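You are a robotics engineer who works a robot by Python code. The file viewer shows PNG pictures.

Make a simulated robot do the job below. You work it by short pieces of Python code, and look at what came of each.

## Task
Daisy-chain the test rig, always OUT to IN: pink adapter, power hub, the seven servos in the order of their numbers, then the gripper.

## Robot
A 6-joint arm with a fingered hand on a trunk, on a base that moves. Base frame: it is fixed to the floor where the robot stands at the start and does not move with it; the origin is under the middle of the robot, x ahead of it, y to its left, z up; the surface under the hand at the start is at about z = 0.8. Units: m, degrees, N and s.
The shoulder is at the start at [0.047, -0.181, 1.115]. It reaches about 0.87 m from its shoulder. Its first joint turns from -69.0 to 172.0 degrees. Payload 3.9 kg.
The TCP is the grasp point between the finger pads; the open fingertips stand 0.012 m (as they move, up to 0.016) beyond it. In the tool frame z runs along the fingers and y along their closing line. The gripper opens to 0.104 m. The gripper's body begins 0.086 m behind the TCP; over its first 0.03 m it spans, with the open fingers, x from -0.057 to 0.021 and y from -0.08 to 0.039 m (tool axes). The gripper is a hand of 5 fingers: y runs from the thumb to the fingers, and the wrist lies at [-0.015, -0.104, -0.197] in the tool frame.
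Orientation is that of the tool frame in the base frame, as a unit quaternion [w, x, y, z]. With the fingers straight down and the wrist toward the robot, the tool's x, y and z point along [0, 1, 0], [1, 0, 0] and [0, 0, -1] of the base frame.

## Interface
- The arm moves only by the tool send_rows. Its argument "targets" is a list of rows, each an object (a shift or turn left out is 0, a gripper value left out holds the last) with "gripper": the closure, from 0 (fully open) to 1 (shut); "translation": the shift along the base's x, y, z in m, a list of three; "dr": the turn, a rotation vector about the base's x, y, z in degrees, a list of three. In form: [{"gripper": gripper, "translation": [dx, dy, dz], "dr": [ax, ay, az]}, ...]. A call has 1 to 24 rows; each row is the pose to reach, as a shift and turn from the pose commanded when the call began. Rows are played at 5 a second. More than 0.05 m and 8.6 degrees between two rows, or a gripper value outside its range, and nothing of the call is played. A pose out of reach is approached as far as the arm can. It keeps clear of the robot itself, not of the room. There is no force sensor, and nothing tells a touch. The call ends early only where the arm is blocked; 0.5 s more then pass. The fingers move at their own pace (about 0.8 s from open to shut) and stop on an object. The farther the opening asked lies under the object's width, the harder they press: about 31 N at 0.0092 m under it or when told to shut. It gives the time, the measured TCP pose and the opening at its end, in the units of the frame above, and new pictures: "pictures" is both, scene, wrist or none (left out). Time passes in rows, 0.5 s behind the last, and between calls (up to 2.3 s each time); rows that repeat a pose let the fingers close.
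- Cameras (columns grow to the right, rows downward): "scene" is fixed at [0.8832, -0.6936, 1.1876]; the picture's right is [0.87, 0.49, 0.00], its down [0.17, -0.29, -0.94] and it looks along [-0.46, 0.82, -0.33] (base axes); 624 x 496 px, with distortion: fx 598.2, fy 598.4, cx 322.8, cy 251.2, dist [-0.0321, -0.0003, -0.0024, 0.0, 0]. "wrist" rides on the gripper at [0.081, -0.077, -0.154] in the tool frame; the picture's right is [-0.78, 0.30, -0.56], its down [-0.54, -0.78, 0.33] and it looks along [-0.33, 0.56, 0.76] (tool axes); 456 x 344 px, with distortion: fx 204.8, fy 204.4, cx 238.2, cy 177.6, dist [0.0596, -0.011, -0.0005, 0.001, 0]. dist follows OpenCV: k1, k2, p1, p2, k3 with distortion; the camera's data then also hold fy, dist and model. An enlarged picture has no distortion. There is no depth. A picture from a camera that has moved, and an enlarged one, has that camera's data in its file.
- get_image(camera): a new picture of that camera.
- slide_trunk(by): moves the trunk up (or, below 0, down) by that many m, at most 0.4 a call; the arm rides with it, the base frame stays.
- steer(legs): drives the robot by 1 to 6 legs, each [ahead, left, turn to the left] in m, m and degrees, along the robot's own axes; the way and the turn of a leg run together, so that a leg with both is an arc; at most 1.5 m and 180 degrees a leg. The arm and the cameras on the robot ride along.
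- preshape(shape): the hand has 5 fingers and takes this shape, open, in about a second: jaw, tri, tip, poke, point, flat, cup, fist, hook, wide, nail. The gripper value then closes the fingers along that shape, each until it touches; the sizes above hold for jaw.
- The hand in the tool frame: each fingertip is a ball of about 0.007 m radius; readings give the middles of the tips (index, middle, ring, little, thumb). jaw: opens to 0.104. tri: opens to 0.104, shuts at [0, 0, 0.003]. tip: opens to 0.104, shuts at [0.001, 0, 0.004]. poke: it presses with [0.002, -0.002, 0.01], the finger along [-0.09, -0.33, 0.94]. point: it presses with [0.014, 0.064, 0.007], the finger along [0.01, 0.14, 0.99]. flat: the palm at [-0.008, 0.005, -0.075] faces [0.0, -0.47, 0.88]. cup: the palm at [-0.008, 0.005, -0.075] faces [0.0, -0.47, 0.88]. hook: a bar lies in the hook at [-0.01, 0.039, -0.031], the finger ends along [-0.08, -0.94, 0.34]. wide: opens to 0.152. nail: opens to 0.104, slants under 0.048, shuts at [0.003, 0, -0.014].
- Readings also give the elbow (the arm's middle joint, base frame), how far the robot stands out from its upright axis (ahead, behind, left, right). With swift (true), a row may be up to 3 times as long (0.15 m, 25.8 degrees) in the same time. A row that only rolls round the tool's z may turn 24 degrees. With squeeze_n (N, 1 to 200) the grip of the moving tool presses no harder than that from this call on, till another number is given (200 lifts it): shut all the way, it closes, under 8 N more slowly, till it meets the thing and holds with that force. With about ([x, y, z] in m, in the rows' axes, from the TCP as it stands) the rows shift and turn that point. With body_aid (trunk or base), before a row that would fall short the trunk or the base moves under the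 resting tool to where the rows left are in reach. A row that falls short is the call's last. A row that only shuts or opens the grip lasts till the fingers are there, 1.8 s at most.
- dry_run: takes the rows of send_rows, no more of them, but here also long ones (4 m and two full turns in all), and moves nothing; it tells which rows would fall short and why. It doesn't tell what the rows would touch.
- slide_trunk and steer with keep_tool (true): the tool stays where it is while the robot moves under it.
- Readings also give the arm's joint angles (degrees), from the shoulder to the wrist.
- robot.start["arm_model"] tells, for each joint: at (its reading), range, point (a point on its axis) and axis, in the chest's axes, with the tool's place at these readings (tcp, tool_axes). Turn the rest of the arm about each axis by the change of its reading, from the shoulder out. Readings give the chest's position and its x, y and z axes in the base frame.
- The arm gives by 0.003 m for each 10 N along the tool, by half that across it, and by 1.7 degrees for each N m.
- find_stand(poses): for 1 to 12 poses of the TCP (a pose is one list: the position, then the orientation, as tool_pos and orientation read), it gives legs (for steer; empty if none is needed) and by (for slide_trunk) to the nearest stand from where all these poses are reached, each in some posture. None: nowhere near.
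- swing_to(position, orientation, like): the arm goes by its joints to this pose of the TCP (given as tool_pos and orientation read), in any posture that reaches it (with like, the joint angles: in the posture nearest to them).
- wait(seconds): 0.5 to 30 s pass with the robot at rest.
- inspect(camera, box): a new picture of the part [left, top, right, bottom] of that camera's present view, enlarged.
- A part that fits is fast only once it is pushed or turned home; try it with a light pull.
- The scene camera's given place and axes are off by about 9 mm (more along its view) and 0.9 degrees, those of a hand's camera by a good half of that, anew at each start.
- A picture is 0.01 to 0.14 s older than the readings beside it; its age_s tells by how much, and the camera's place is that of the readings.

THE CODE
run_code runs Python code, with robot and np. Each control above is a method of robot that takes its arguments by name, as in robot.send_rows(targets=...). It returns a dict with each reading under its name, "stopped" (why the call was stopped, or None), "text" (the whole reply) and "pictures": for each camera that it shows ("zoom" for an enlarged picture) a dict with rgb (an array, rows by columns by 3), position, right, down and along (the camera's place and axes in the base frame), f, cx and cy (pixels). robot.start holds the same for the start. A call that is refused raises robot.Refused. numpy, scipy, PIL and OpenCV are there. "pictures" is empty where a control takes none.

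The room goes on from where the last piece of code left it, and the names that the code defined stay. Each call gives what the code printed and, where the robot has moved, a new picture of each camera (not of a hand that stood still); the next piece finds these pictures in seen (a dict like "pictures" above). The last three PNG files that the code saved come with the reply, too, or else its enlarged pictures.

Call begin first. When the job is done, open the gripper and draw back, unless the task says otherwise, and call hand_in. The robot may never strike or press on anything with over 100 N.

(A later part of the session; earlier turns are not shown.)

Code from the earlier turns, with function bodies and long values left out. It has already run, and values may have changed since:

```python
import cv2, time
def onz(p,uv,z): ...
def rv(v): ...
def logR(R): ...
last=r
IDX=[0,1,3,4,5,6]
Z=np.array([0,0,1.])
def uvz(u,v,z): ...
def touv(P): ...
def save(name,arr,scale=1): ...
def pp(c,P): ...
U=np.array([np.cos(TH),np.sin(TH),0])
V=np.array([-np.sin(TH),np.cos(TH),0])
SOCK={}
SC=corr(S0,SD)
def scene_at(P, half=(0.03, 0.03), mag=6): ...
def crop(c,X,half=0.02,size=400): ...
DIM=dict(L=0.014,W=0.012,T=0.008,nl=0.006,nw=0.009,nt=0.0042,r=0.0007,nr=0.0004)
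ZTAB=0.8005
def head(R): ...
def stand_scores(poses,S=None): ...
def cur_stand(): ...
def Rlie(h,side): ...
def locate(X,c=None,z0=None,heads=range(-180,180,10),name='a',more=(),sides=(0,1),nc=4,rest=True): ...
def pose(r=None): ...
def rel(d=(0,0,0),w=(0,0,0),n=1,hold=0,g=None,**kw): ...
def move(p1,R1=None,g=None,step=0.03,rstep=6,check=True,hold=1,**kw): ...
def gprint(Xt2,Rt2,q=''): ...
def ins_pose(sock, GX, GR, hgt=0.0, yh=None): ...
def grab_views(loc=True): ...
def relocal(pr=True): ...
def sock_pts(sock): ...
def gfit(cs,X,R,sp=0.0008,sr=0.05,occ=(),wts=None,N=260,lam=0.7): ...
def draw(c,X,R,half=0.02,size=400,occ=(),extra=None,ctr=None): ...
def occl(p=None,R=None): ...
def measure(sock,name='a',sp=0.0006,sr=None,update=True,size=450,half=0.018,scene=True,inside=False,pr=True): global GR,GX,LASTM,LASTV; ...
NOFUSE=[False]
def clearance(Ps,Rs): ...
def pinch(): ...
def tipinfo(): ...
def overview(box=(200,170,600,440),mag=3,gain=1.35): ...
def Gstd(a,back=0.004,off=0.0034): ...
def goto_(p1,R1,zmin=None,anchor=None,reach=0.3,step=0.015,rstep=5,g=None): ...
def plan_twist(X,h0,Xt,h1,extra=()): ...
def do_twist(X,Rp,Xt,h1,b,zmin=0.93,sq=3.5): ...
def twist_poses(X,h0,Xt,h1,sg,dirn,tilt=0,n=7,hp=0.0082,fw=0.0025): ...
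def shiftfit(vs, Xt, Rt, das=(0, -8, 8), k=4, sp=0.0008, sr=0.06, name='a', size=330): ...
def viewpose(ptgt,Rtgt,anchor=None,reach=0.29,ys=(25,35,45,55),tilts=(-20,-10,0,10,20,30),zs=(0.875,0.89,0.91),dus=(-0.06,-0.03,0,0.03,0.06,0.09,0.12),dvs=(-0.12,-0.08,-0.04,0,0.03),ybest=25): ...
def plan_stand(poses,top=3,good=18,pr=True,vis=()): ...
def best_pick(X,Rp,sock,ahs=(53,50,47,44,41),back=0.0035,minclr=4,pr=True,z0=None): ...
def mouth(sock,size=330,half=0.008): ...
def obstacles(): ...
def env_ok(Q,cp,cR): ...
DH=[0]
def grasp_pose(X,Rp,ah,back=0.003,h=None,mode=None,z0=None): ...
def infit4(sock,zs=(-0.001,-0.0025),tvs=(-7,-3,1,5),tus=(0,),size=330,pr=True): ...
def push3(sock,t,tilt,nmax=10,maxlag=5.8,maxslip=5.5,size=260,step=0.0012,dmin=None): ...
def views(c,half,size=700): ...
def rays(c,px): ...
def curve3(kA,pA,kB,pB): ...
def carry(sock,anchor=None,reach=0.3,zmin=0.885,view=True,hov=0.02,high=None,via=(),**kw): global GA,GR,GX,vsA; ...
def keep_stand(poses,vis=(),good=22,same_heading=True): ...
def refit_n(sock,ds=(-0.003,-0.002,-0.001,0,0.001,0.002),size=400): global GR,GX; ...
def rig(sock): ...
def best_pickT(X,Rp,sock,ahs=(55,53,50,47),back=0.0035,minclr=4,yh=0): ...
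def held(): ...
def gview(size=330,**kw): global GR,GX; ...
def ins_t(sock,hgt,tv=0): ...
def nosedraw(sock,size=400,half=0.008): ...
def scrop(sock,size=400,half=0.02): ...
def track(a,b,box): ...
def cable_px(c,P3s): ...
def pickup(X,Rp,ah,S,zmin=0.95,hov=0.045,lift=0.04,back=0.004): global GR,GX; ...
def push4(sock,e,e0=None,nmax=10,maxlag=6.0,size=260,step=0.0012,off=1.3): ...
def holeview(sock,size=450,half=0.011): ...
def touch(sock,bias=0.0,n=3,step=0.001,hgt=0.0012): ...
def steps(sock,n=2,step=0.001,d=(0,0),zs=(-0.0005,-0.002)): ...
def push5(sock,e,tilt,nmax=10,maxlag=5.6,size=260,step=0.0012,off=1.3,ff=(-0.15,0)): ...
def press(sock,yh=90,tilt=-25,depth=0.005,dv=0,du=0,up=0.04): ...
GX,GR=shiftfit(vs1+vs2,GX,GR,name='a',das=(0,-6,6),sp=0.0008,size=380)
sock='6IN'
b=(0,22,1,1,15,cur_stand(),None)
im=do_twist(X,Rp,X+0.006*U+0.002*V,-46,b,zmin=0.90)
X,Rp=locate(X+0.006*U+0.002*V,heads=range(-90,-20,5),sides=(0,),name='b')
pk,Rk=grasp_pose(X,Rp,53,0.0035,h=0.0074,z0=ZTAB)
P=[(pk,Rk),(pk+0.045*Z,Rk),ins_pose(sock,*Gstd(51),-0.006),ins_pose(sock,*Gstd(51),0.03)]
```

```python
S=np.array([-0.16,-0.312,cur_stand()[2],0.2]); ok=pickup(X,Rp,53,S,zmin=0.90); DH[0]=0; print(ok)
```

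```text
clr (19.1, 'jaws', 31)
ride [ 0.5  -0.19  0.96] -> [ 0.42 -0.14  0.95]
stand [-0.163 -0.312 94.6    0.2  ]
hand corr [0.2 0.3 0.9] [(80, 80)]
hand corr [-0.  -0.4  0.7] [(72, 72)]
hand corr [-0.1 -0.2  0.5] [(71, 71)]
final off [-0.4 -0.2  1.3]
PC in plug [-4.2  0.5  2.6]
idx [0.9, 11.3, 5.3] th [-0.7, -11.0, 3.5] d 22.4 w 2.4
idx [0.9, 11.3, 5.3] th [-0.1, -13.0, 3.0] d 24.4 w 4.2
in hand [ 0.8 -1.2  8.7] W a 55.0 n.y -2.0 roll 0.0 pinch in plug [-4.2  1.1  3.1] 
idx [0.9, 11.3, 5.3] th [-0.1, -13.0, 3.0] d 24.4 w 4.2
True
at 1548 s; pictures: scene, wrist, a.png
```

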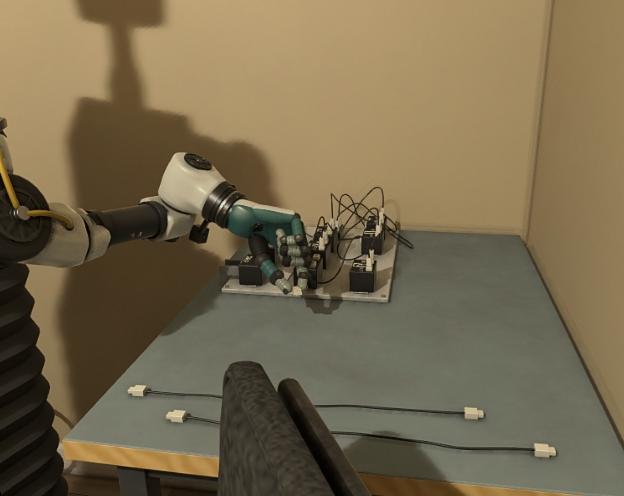

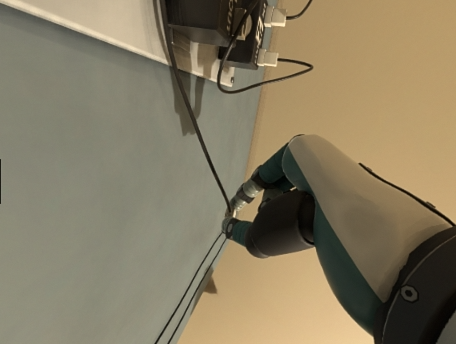

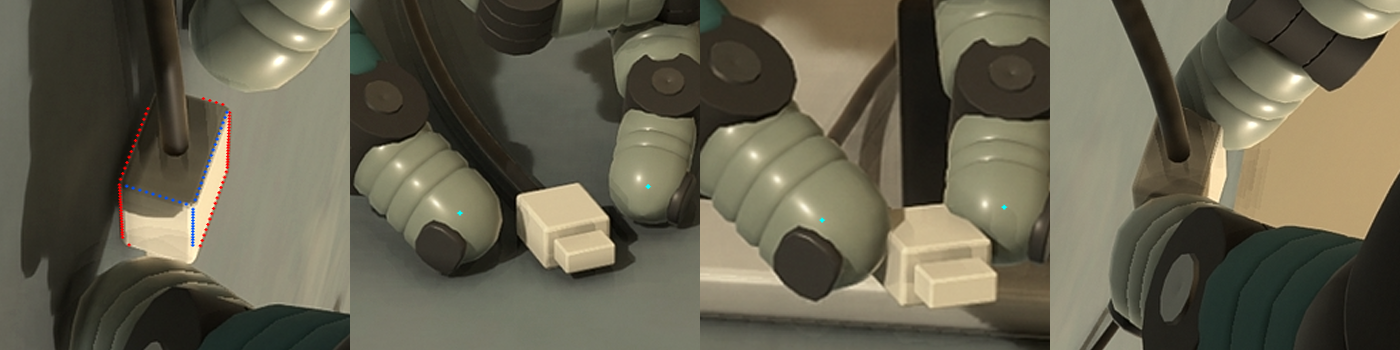

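```python
anchor=SOCK['5OUT']
p,R=pose(); print(touv(p)); pH,RHh=ins_pose(sock,GX,GR,0.02)
Pv,Rv=viewpose(pH,RHh,anchor,0.31,zs=(0.89,0.91),dus=(0,0.03,0.06),dvs=(-0.2,-0.16,-0.12),ybest=30)
goto_(p+uvz(-0.01,0.02,0.035),R); goto_(Pv,Rv,zmin=0.885,anchor=anchor,reach=0.33); print(tipinfo())
vsA=grab_views(); GX,GR=shiftfit(vsA,GX,GR,name='a'); save('b',overview((190,150,430,325),4))
```

```text
[ 0.4002 -0.2003  0.8695]
view [ 0.372 -0.088  0.89 ] (35, 30) 30
idx [0.9, 11.3, 5.3] th [-0.1, -13.0, 3.0] d 24.4 w 4.2
reloc [ 0.6 -0.4 -0. ] 13 0.22
in hand [ 0.5 -1.7  9.3] W a 53.8 n.y -1.2 roll 4.3 pinch in plug [-4.8  1.3  3.4] [(0.54, 102), (0.66, 43)]
in hand [ 0.5 -1.7  9.3] W a 53.8 n.y -1.0 roll 4.5 pinch in plug [-4.8  1.3  3.4] [(0.54, 101), (0.67, 42)]
at 1552 s; pictures: scene, wrist, a.png, b.png
```

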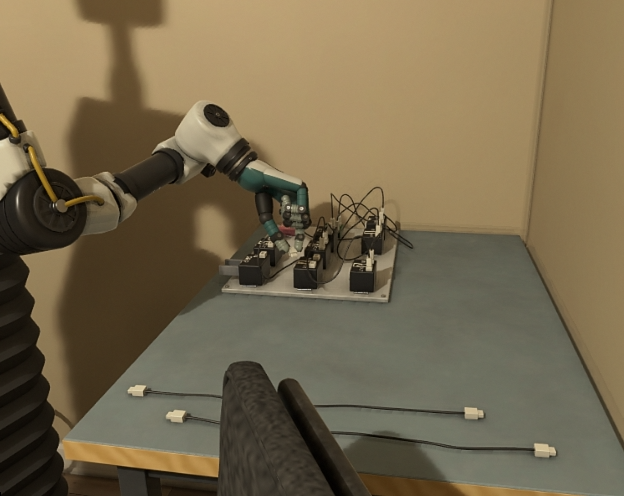

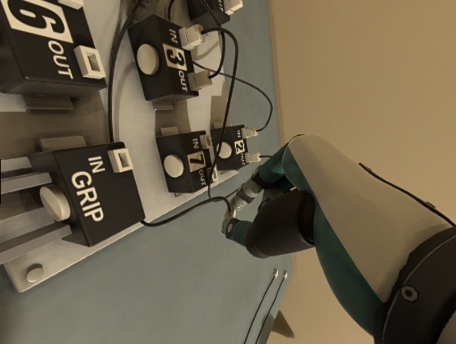

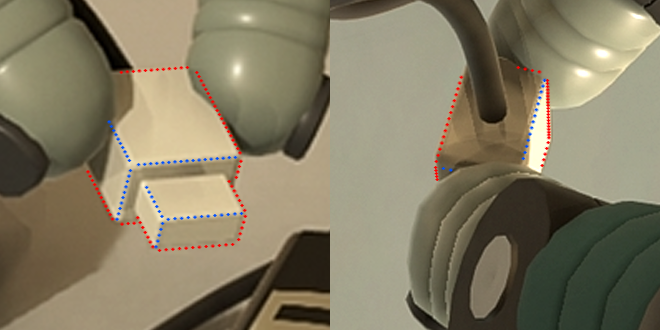

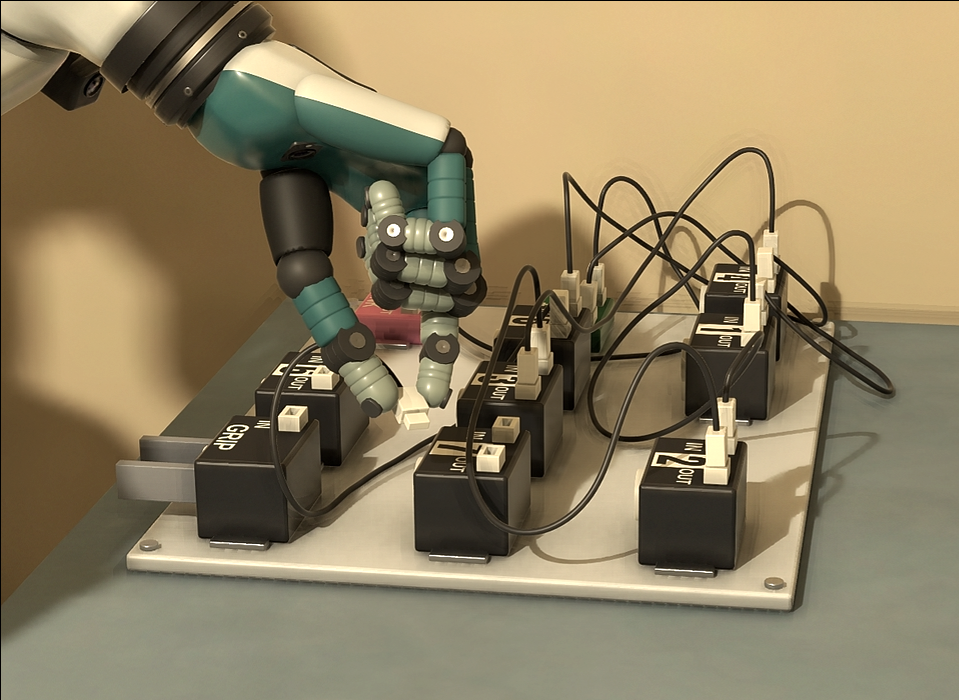

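```python
pH,RHh=ins_pose(sock,GX,GR,0.02); print(touv(pH),clearance([pH,pH-0.027*Z],[RHh,RHh]))
p,R=pose(); w=logR(RHh@R.T)
W1=uvz(0.36,-0.05,0.94); W2=uvz(0.345,0.02,0.945); W3=np.r_[pH[:2],0.93]
for Wp,f in ((W1,0.35),(W2,0.8),(W3,1.0)):
    goto_(Wp,rv(w*f)@R,zmin=min(pose()[0][2],Wp[2]),anchor=anchor,reach=0.3); print(tipinfo())
save('b',overview((190,130,430,325),4))
```

```text
[0.3128 0.0725 0.8918] (-5.2, '3INroot', 20)
idx [0.9, 11.3, 5.3] th [-0.1, -13.0, 3.0] d 24.4 w 4.3
idx [0.9, 11.3, 5.3] th [-0.1, -10.8, 3.1] d 22.2 w 4.2
idx [0.9, 11.3, 5.3] th [-0.9, -12.4, 2.8] d 23.9 w 4.2
at 1558 s; pictures: scene, wrist, b.png
```

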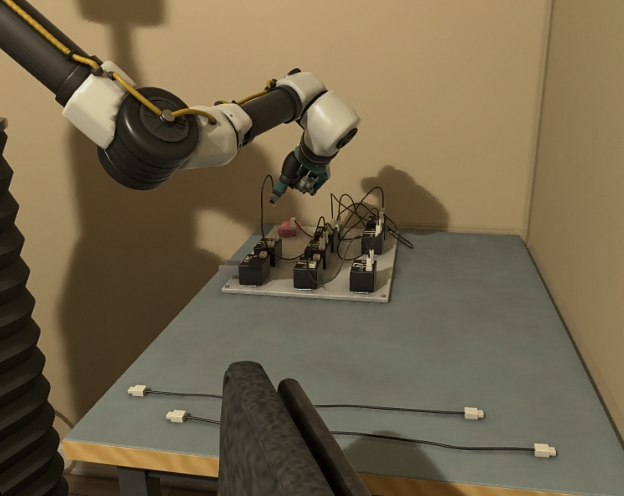

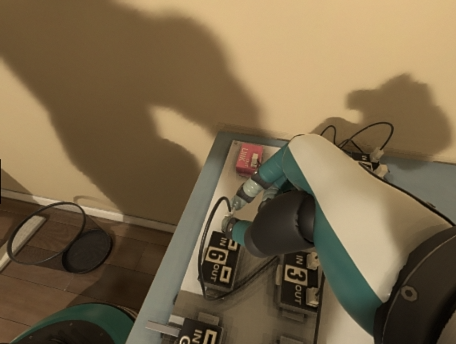

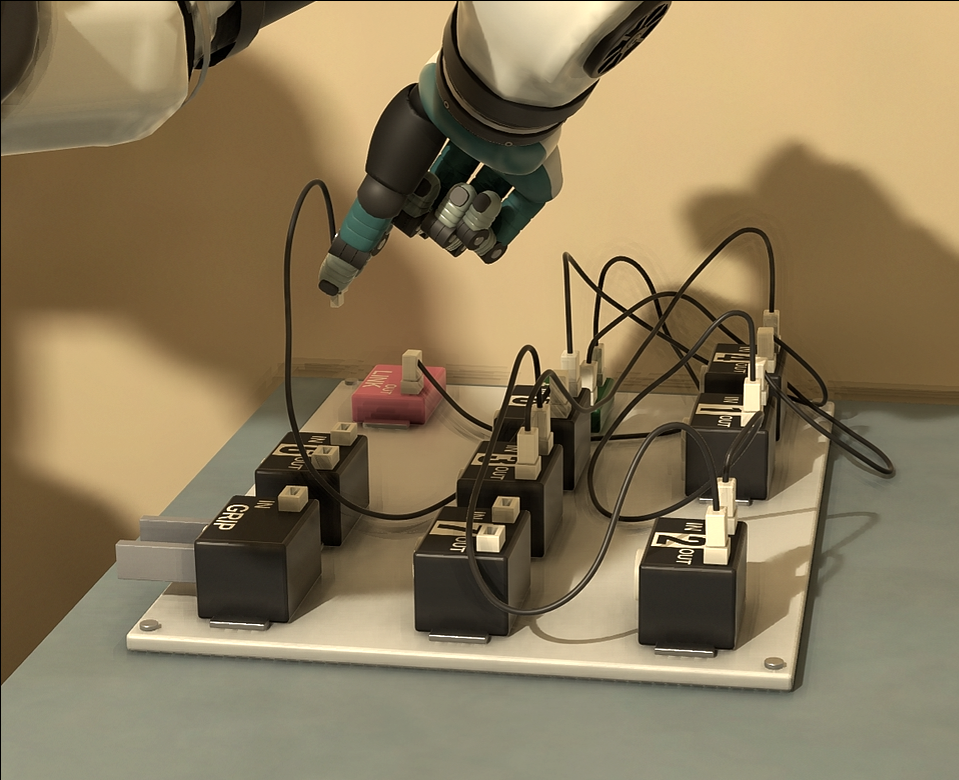

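```python
relocal(); vsB=grab_views(); GX,GR=shiftfit(vsA+vsB,GX,GR,name='a')
```

```text
reloc [-1.   0.6 -0.5] 7 0.16
reloc [-0.  -0.   0.1] 6 0.15
in hand [ 0.7 -1.6  9.3] W a 53.5 n.y -1.2 roll 3.7 pinch in plug [-4.7  1.2  3.5] [(0.52, 99), (0.64, 43), (0.49, 42), (0.44, 43)]
in hand [ 0.6 -1.6  9.3] W a 53.3 n.y -1.3 roll 3.8 pinch in plug [-4.7  1.3  3.5] [(0.53, 99), (0.65, 43), (0.55, 42), (0.44, 43)]
at 1558 s; pictures: a.png
```

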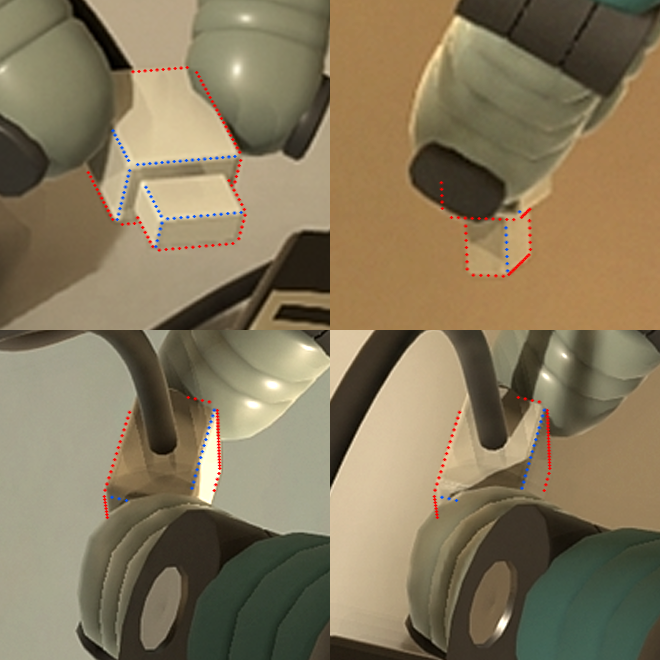

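```python
def lower(sock,minc=-12):
    move(*ins_pose(sock,GX,GR,0.02),step=0.01,minc=minc); relocal(); print(tipinfo())
    move(*ins_pose(sock,GX,GR,0.008),step=0.005,minc=minc); measure(sock,sp=0.0006,sr=(0.04,0.06,0.008),size=330,half=0.016,name=None); gprint(GX,GR)
    move(*ins_pose(sock,GX,GR,0.004),step=0.004,rstep=3,minc=minc); measure(sock,sp=0.0004,sr=(0.02,0.025,0.005),size=330,half=0.016,name=None); gprint(GX,GR)
    save('a',LASTM)
lower(sock); save('b',overview((220,160,400,310),5))
```

```text
reloc [ 0.1  0.6 -0.6] 11 0.09
idx [0.9, 11.3, 5.3] th [0.1, -10.7, 3.4] d 22.1 w 4.2
tip-sock [-0.03 -0.58  9.46] tilt [0.7 0.2] yaw -1.4 [(0.53, 39), (0.52, 35)] loc 11 | vs rigid [ 0.4 -0.2  0.6] tips d 22.1 roll 4.6 ny -1.5
in hand [ 0.8 -1.7  8.7] W a 52.1 n.y -1.1 roll 2.2 pinch in plug [-4.1  1.5  3.4] 
tip-sock [0.1  0.02 3.57] tilt [0.3 0.1] yaw -0.5 [(0.56, 40), (0.54, 35)] loc 11 | vs rigid [ 0.1 -0.  -0.1] tips d 22.1 roll 4.7 ny -1.5
in hand [ 0.8 -1.8  8.8] W a 51.8 n.y -1.1 roll 1.9 pinch in plug [-4.2  1.6  3.4] 
at 1561 s; pictures: scene, wrist, a.png, b.png
```

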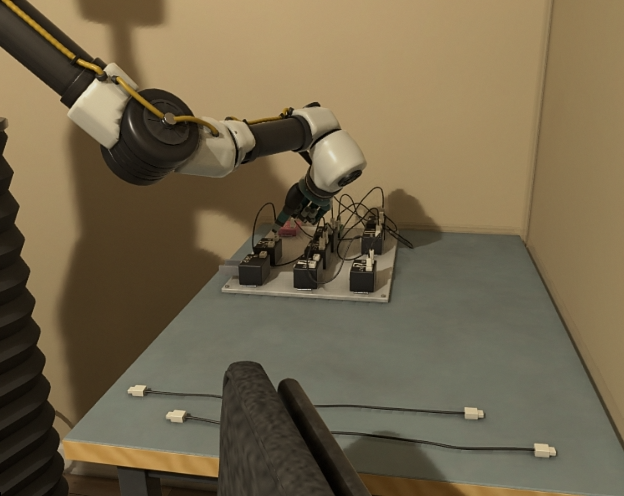

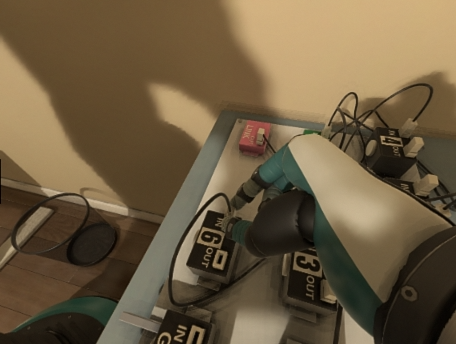

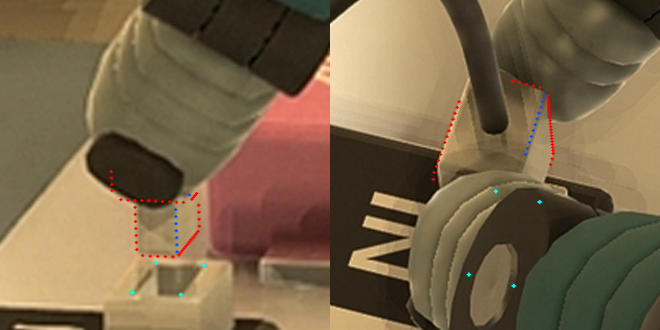

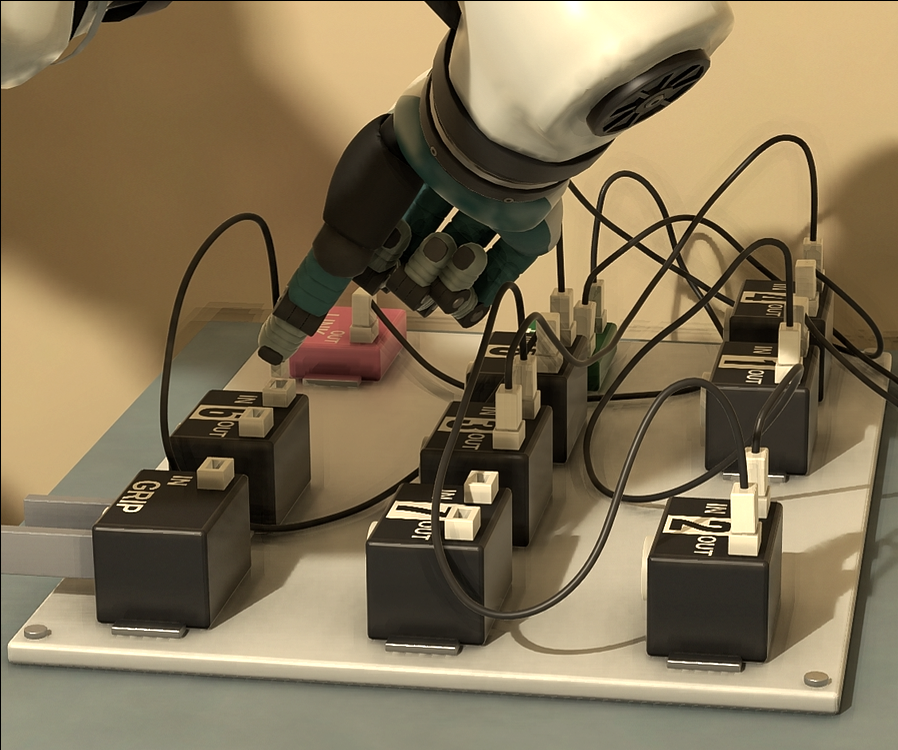

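```python
print(DIM)
c=SOCK[sock]+0.002*Z; s=scene_at([c],(0.015,0.015)); k=crop(s,c,0.011,660); im=np.clip(k['rgb'].astype(float)*235/np.percentile(k['rgb'],99),0,255).astype(np.uint8); im0=im.copy()
for x,y in pp(k,np.array(sock_pts(sock))): cv2.circle(im,(int(x*16),int(y*16)),40,(0,255,255),-1,cv2.LINE_AA,4)
save('a',np.hstack([im0,im]))
```

```text
{'L': 0.0139, 'W': 0.012, 'T': 0.008, 'nl': 0.006, 'nw': 0.0089, 'nt': 0.0042, 'r': 0.0007, 'nr': 0.0004}
at 1561 s; pictures: a.png
```

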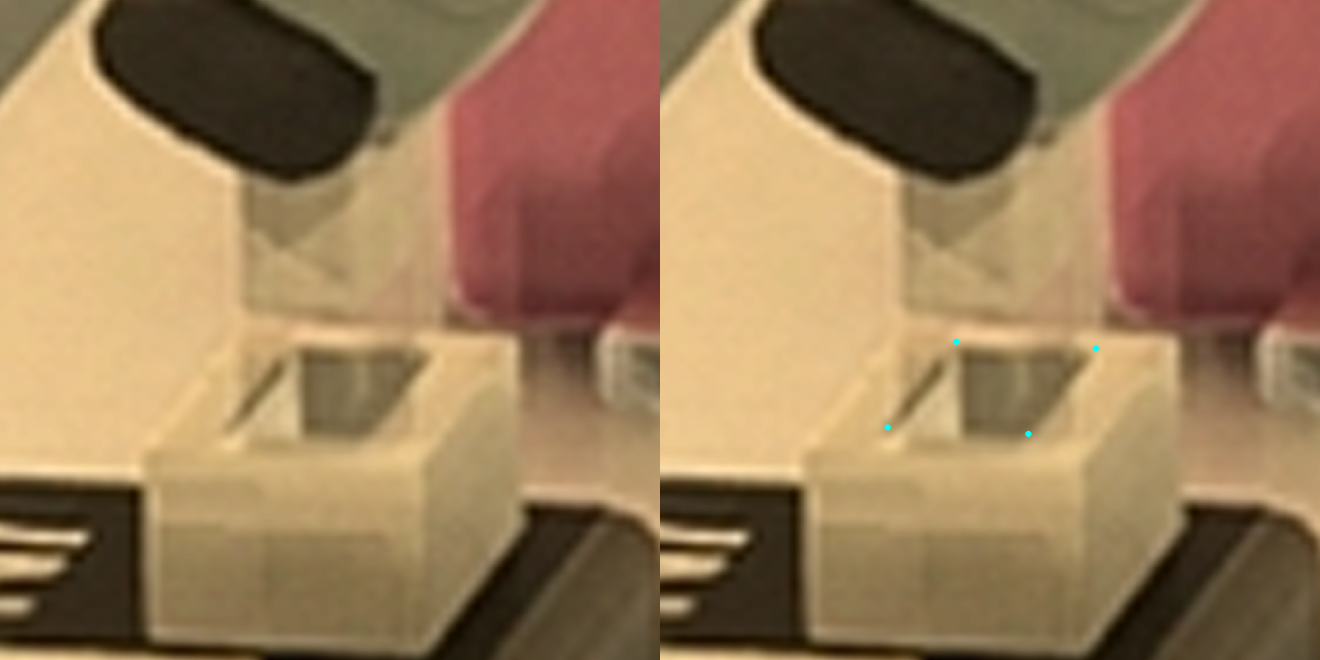

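```python
e,lag,t=touch(sock,-0.0002)
```

```text
[0.09 0.21 3.59]; [ 0.81 -0.5   2.56]; [0.04 0.13 1.51]; 
rigid [0.1 0.  0.2] lag [ 0.1  0.1 -0.3] d 23.2 | fit [ 0.2 -0.2 -0.4] tilt [ 1. -2.] yaw 1 [0.6, 0.6] 
rigid [ 0.7 -0.3 -0.3] lag [ 0.7 -0.1  0.2] d 23.2 | fit [ 0.  -0.  -0.7] tilt [-2.  0.] yaw 0 [0.62, 0.62] 
rigid [ 0.3 -0.9 -1.7] lag [ 0.7 -0.8 -0.2] d 22.5 | fit [ 0.  -0.2  0. ] tilt [-1.  4.] yaw 1 [0.55, 0.62]
at 1565 s; pictures: scene, wrist, a.png
```

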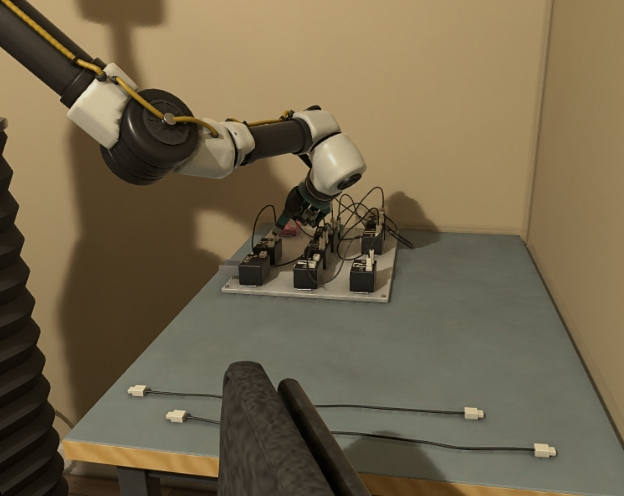

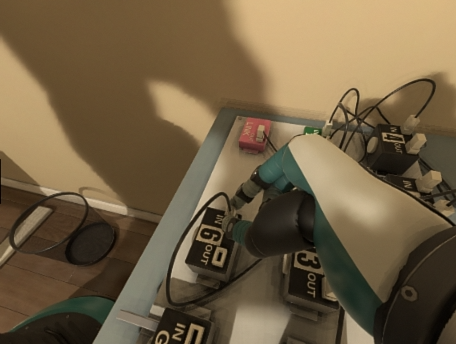

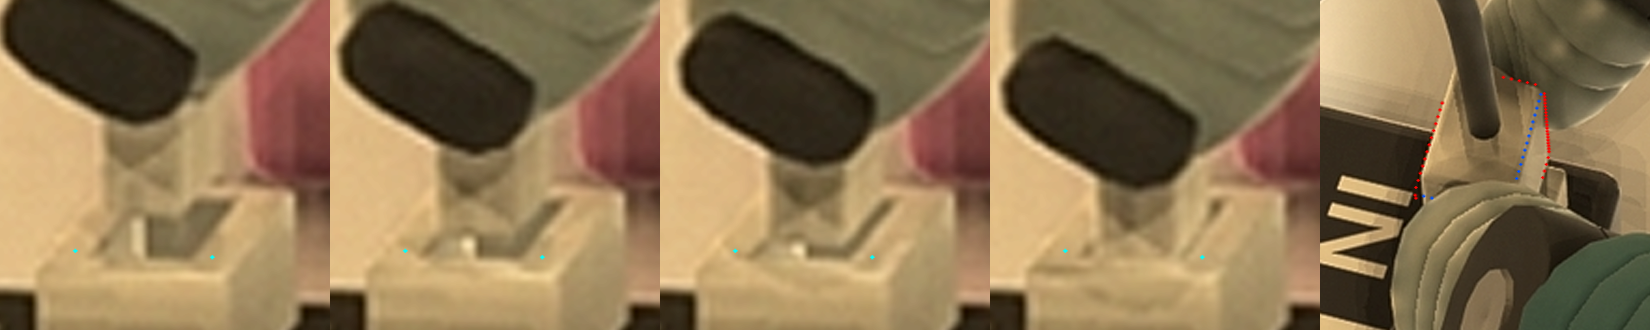

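```python
e,lag,t,tilt=steps(sock,2,d=(0,0.2))
```

```text
rigid [ 0.  -0.4 -1.9] lag [ 0.4 -0.5  0.6] d 22.5 | fit [-0.1  0.  -1.6] tilt [0. 0.] yaw 0 [0.57, 0.61] [(19, 0, np.float64(-1.6)), (18, 3, np.float64(-1.3)), (17, 4, np.float64(-0.1))]
rigid [ 0.6 -0.5 -2.3] lag [ 1.  -0.5  1.2] d 22.3 | fit [-0.   0.1 -2.1] tilt [-1.  0.] yaw 0 [0.58, 0.63] [(19, 0, np.float64(-2.1)), (17, -3, np.float64(-2.4)), (17, 5, np.float64(-1.6))]
at 1567 s; pictures: scene, wrist, a.png
```

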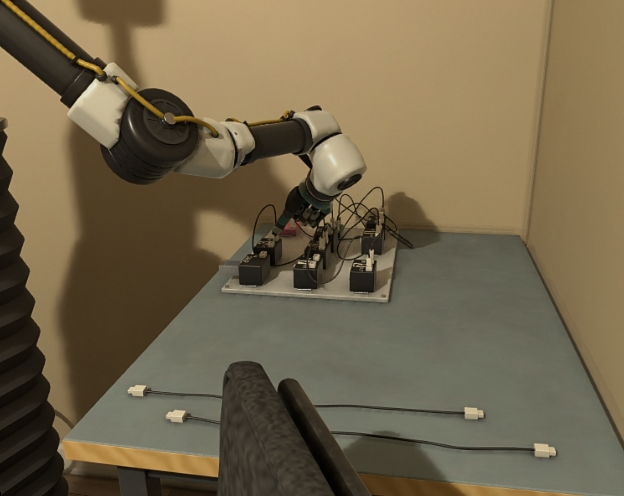

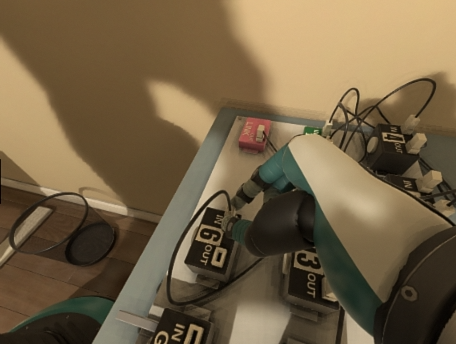

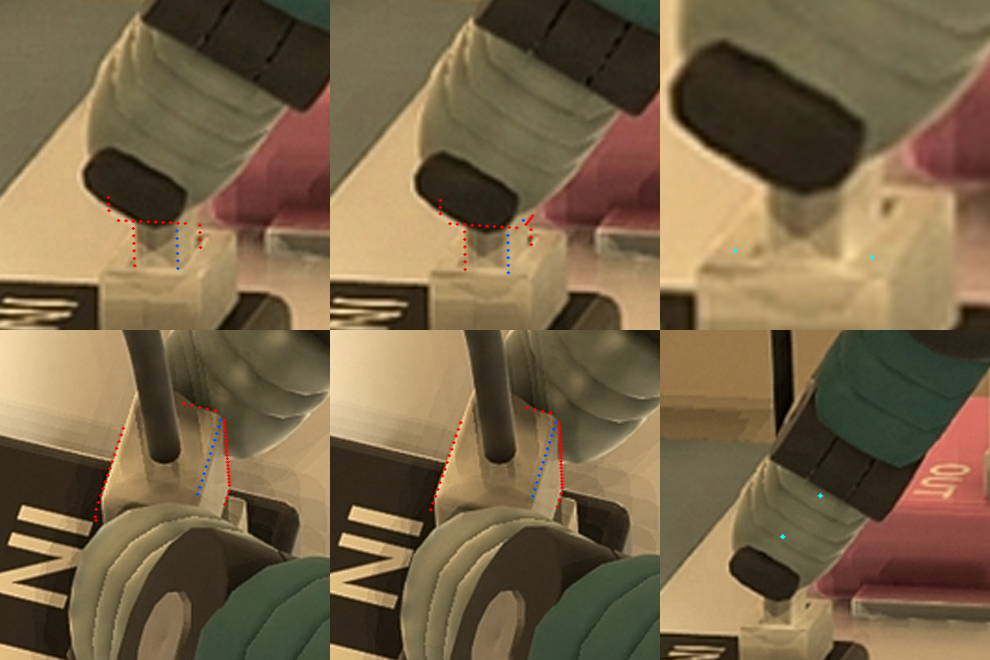

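```python
e,lag,home,tilt=push5(sock,e,tilt,nmax=3); save('b',mouth(sock,500))
```

```text
rigid [ 0.1  0.2 -2.9] lag [0.8 0.1 1.8] d 22.3 | fit [-0.  -0.3 -0.4] tilt [-1. -0.] yaw -0 [0.57, 0.6] 
rigid [ 0.   0.2 -3. ] lag [0.9 0.1 2.9] d 22.3 | fit [ 0.  -0.2 -0.4] tilt [-0. -0.] yaw -0 [0.55, 0.6] 
rigid [-0.3  0.1 -3.5] lag [0.8 0.  3.6] d 22.3 | fit [ 0.  -0.2 -0.4] tilt [-0. -0.] yaw -0 [0.56, 0.59] 
click False home 0
at 1569 s; pictures: scene, wrist, a.png, b.png
```

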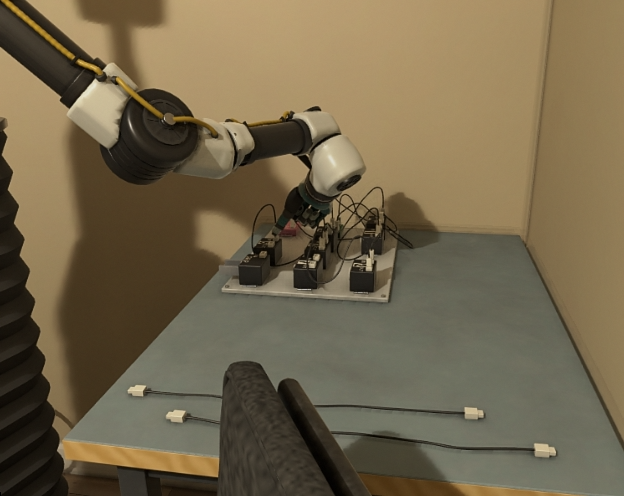

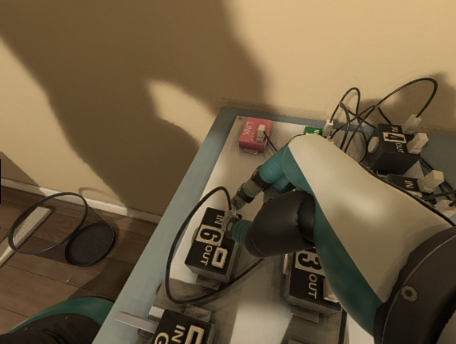

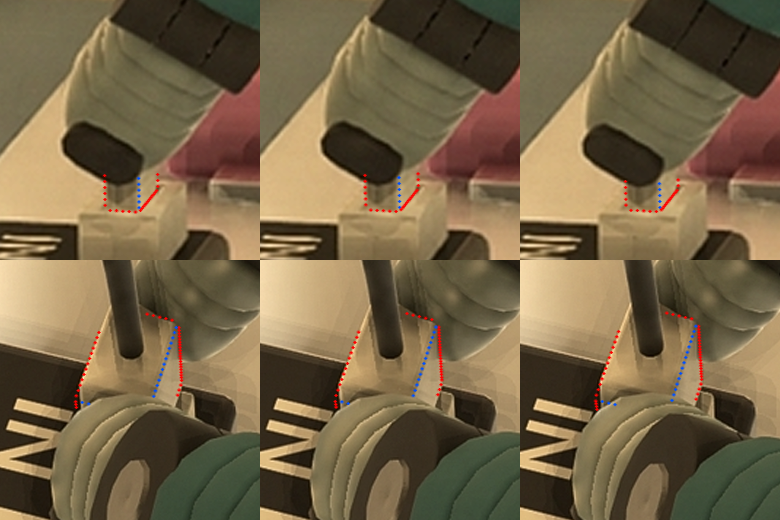

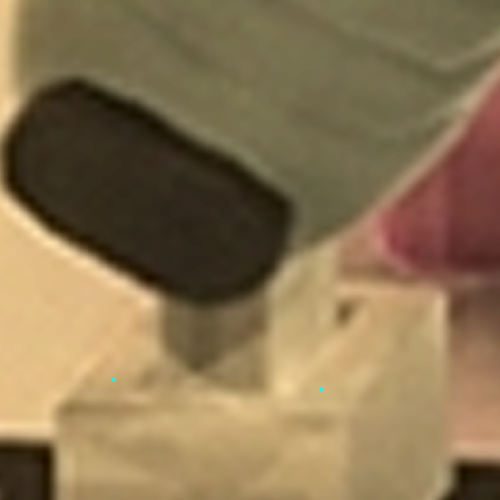

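```python
rel(0.0052*Z,n=3,hold=1); ims=[mouth(sock)]; rig(sock)
rel(0.0007*V+0.0002*U,n=2,hold=1); ims.append(mouth(sock)); rig(sock)
for k in range(3):
    rel(-0.0009*Z,n=2,hold=1); ims.append(mouth(sock)); rig(sock)
save('a',np.hstack(ims))
```

```text
rigid [-0.9  0.1 -1.5] lag [0.2 0.  0.4] idx [0.9, 11.3, 5.3] th [-0.1, -12.7, 2.7] d 24.2 w 4.3 raw [ 1.1 -0.7 -0.4]
rigid [-0.9  0.1 -1.5] lag [ 0.  -0.6  0.4] idx [0.9, 11.3, 5.3] th [-0.1, -12.7, 2.7] d 24.2 w 4.2 raw [ 1.1 -0.6 -0.4]
rigid [-0.6  0.6 -1.9] lag [ 0.3 -0.2  0.9] idx [0.9, 11.3, 5.3] th [-0.1, -12.7, 2.7] d 24.2 w 4.3 raw [-0.2 -0.2  0.8]
rigid [-0.1  0.3 -2.6] lag [ 0.8 -0.5  1.1] idx [1.3, 9.9, 5.3] th [-0.1, -10.7, 3.5] d 20.7 w 3.3 raw [ 0.2 -0.1  0.3]
rigid [-0.3  0.5 -2.7] lag [ 0.6 -0.2  1.9] idx [1.3, 9.9, 5.3] th [-0.1, -10.7, 3.5] d 20.7 w 3.4 raw [ 0.2 -0.2  0.3]
at 1574 s; pictures: scene, wrist, a.png
```

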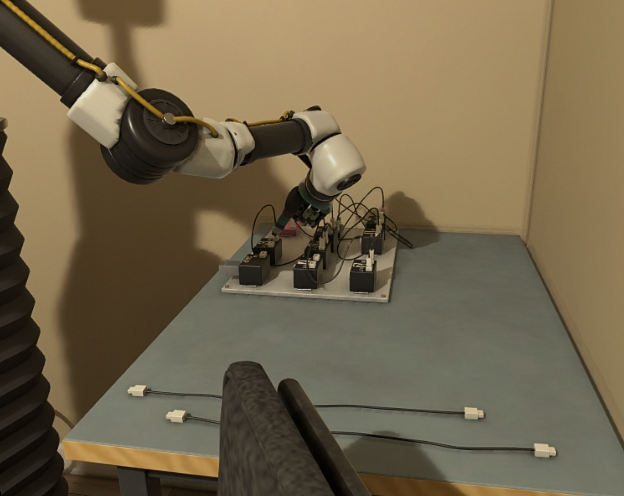

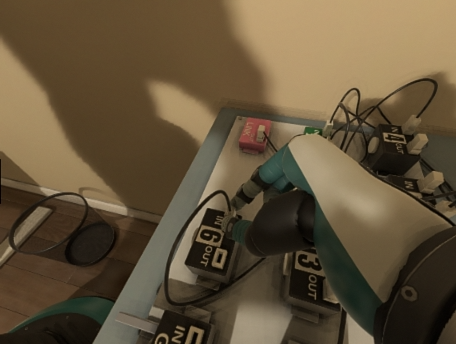

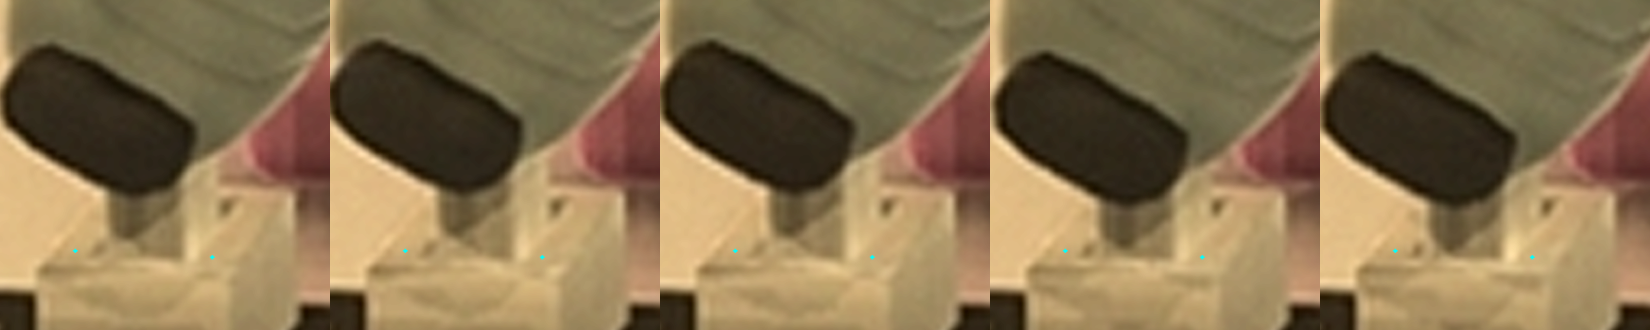

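```python
ims=[]
for k in range(4):
    rel((0.002 if k==0 else 0.0012)*Z,n=2,hold=1); ims.append(mouth(sock)); rig(sock)
NOFUSE[0]=False
save('b',np.hstack(ims)); measure(sock,sp=0.0007,sr=(0.03,0.04,0.02),size=450,half=0.012,name='a'); gprint(GX,GR)
```

```text
rigid [-0.8  0.5 -2.2] lag [ 0.1 -0.2  0.4] idx [2.0, 10.9, 4.4] th [0.2, -13.0, 2.8] d 24.0 w 3.8 raw [ 0.1 -0.2  0.6]
rigid [-0.5  0.2 -2.1] lag [ 0.4 -0.6 -0.8] idx [2.0, 10.9, 4.4] th [0.2, -13.0, 2.8] d 24.0 w 5.1 raw [ 0.2 -0.2  0.6]
rigid [-0.1  0.4 -1.6] lag [ 0.8 -0.4 -1.4] idx [2.0, 10.9, 4.4] th [0.2, -13.0, 2.8] d 24.0 w 5.1 raw [ 0.2 -0.6 -0.2]
rigid [-0.8  0.8 -0.2] lag [ 0.1  0.1 -1.3] idx [2.0, 10.9, 4.4] th [0.2, -13.0, 2.8] d 24.0 w 5.1 raw [ 0.3 -0.4  0. ]
tip-sock [-0.14  1.62 -0.82] tilt [2.8 0.2] yaw 1.7 [(0.6, 39), (0.57, 37)] loc 11 | vs rigid [ 0.6  0.8 -0.6] tips d 24.0 roll 5.8 ny 0.7
in hand [ 0.3 -1.   9.3] W a 49.5 n.y -0.9 roll 4.1 pinch in plug [-4.6  0.7  3.5]
at 1577 s; pictures: scene, wrist, b.png, a.png
```

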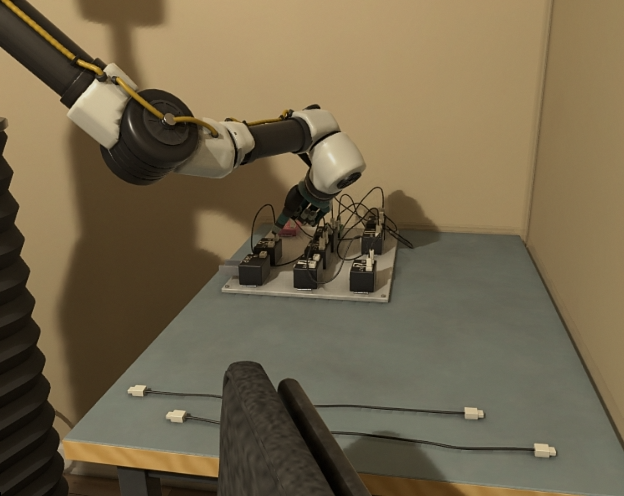

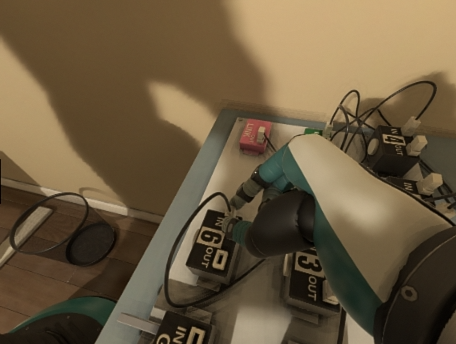

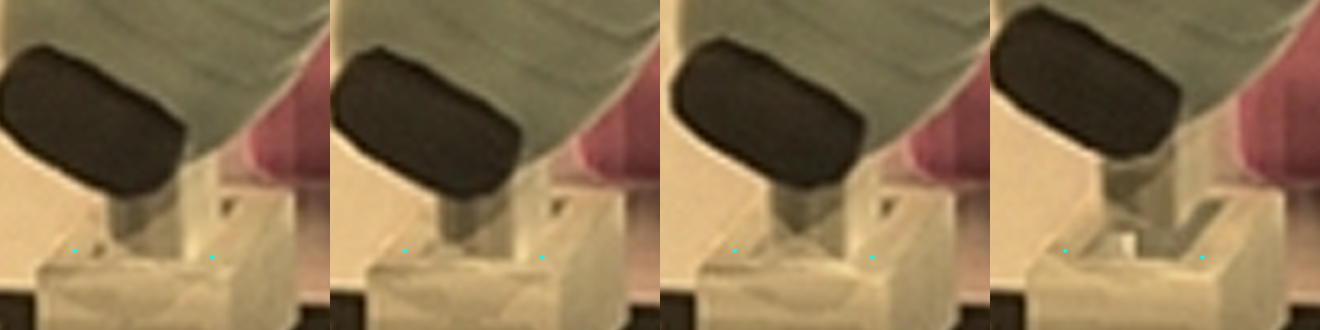

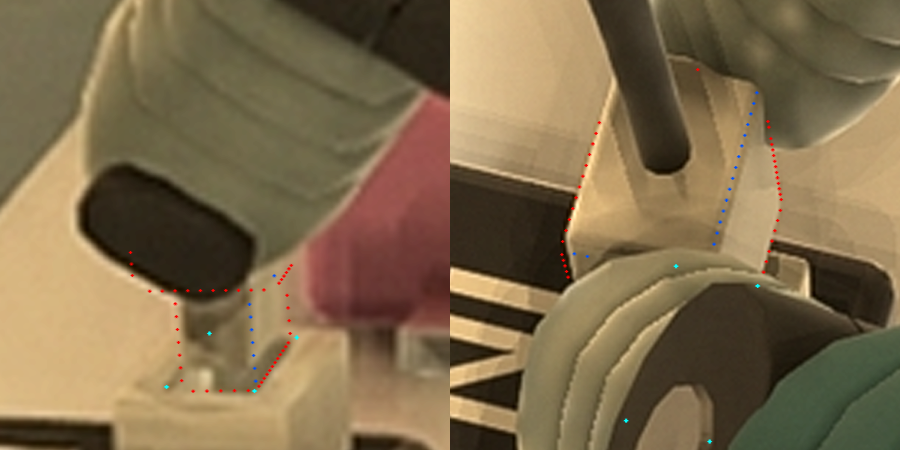

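```python
rel(0.004*Z,n=2,hold=1); relocal(); vs=grab_views(); oc=occl(np.zeros(3),np.eye(3)); out=[]
for dz in (0,0.001,0.002):
    for dy in (0,-0.001):
        X1,R1,q=gfit(vs,GX-dz*GR[:,0]+[0,dy,0],GR,0.0006,0.04,oc,N=200); out.append((sum((a-0.3)*b for a,b in q),X1,R1,q)); gprint(X1,R1,q)
out.sort(key=lambda x:-x[0]); _,GX,GR,q=out[0]; gprint(GX,GR,q)
save('a',np.hstack([draw(c,GX,GR,0.012,500,occ=oc,ctr=GX+0.004*GR[:,0]) for c in vs]+[mouth(sock,500)]))
```

```text
reloc [-0.3 -0.   0.7] 11 0.11
reloc [-0.  0.  0.] 11 0.09
in hand [ 1.2 -1.2  8.6] W a 51.2 n.y 0.2 roll 2.9 pinch in plug [-3.6  1.   3.7] [(0.46, 42), (0.55, 37)]
in hand [ 1.3 -1.4  8.5] W a 50.9 n.y -0.2 roll 3.0 pinch in plug [-3.5  1.2  3.6] [(0.46, 40), (0.55, 37)]
in hand [ 1.4 -1.4  8.2] W a 51.2 n.y -0.0 roll 3.2 pinch in plug [-3.3  1.2  3.6] [(0.47, 39), (0.55, 38)]
in hand [ 1.4 -1.6  8.1] W a 51.0 n.y -0.4 roll 3.2 pinch in plug [-3.1  1.4  3.6] [(0.47, 39), (0.55, 37)]
in hand [ 1.4 -1.5  8.1] W a 51.2 n.y 0.0 roll 3.3 pinch in plug [-3.1  1.3  3.5] [(0.47, 38), (0.55, 37)]
in hand [ 1.5 -1.7  7.9] W a 50.9 n.y -0.5 roll 3.1 pinch in plug [-2.9  1.5  3.5] [(0.46, 38), (0.55, 37)]
in hand [ 1.4 -1.4  8.2] W a 51.2 n.y -0.0 roll 3.2 pinch in plug [-3.3  1.2  3.6] [(0.47, 39), (0.55, 38)]
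at 1578 s; pictures: scene, wrist, a.png
```

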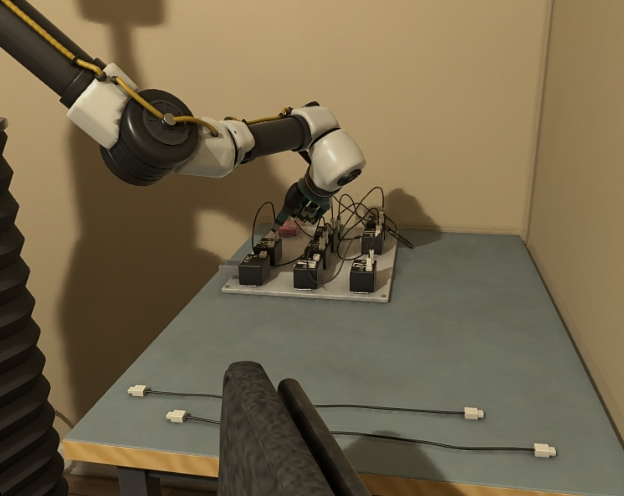

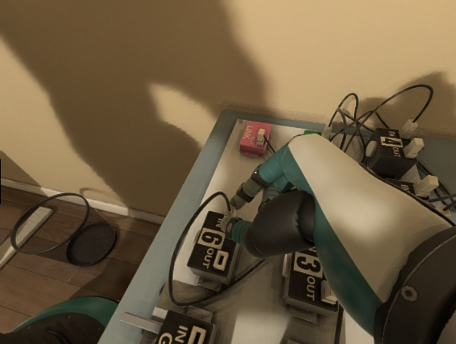

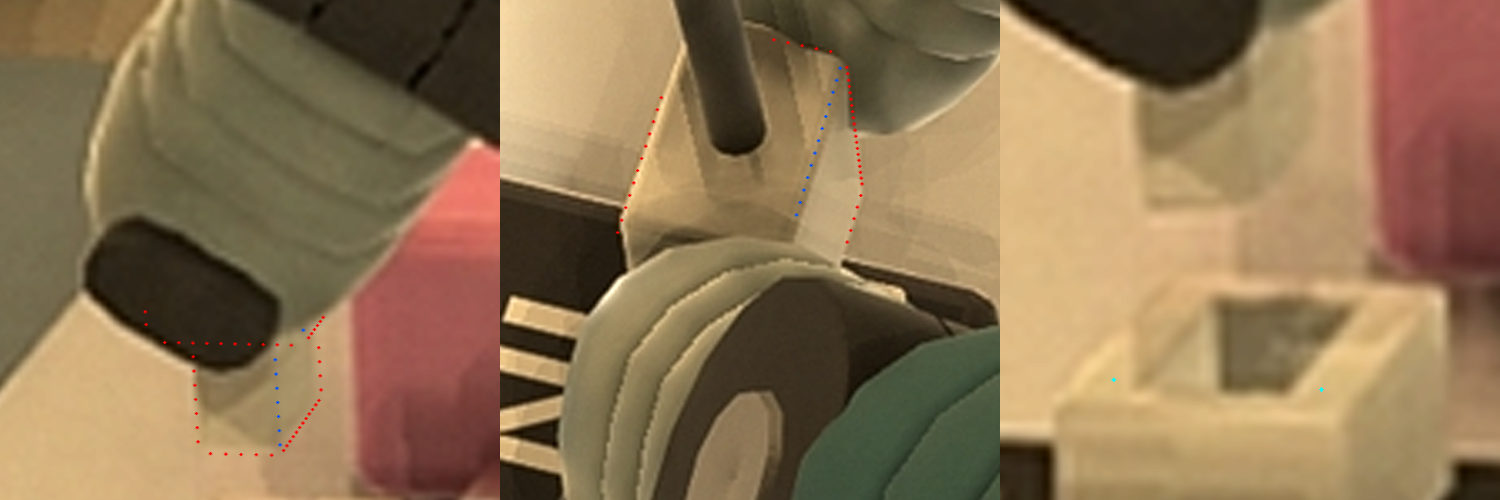

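```python
GX=GX+0.0003*GR[:,0]
move(*ins_pose(sock,GX,GR,0.004),step=0.004,rstep=3,minc=-12)
e,lag,t=touch(sock,0.0)
```

```text
[-0.12  0.66  4.14]; [ 0.56 -0.11  2.55]; [-0.09  0.31  1.39]; 
rigid [-0.  -0.4  0.6] lag [ 0.  -0.6  0.2] d 22.7 | fit [ 0.  -0.2 -0.3] tilt [ 1. -3.] yaw -0 [0.55, 0.63] 
rigid [ 0.  -0.1 -0.4] lag [ 0.  -0.4  0.2] d 22.7 | fit [-0.   0.1 -0.7] tilt [ 0. -0.] yaw -0 [0.6, 0.62] 
rigid [ 0.1 -0.  -1.3] lag [ 0.1 -0.4  0.3] d 22.7 | fit [-0.1  0.1 -1. ] tilt [-1. -0.] yaw 0 [0.55, 0.63] 
rigid [-0.3 -0.5 -1.5] lag [-0.2 -0.9  1.2] d 21.9 | fit [-0.1  0.  -1.4] tilt [0. 0.] yaw -0 [0.53, 0.62]
at 1584 s; pictures: scene, wrist, a.png
```

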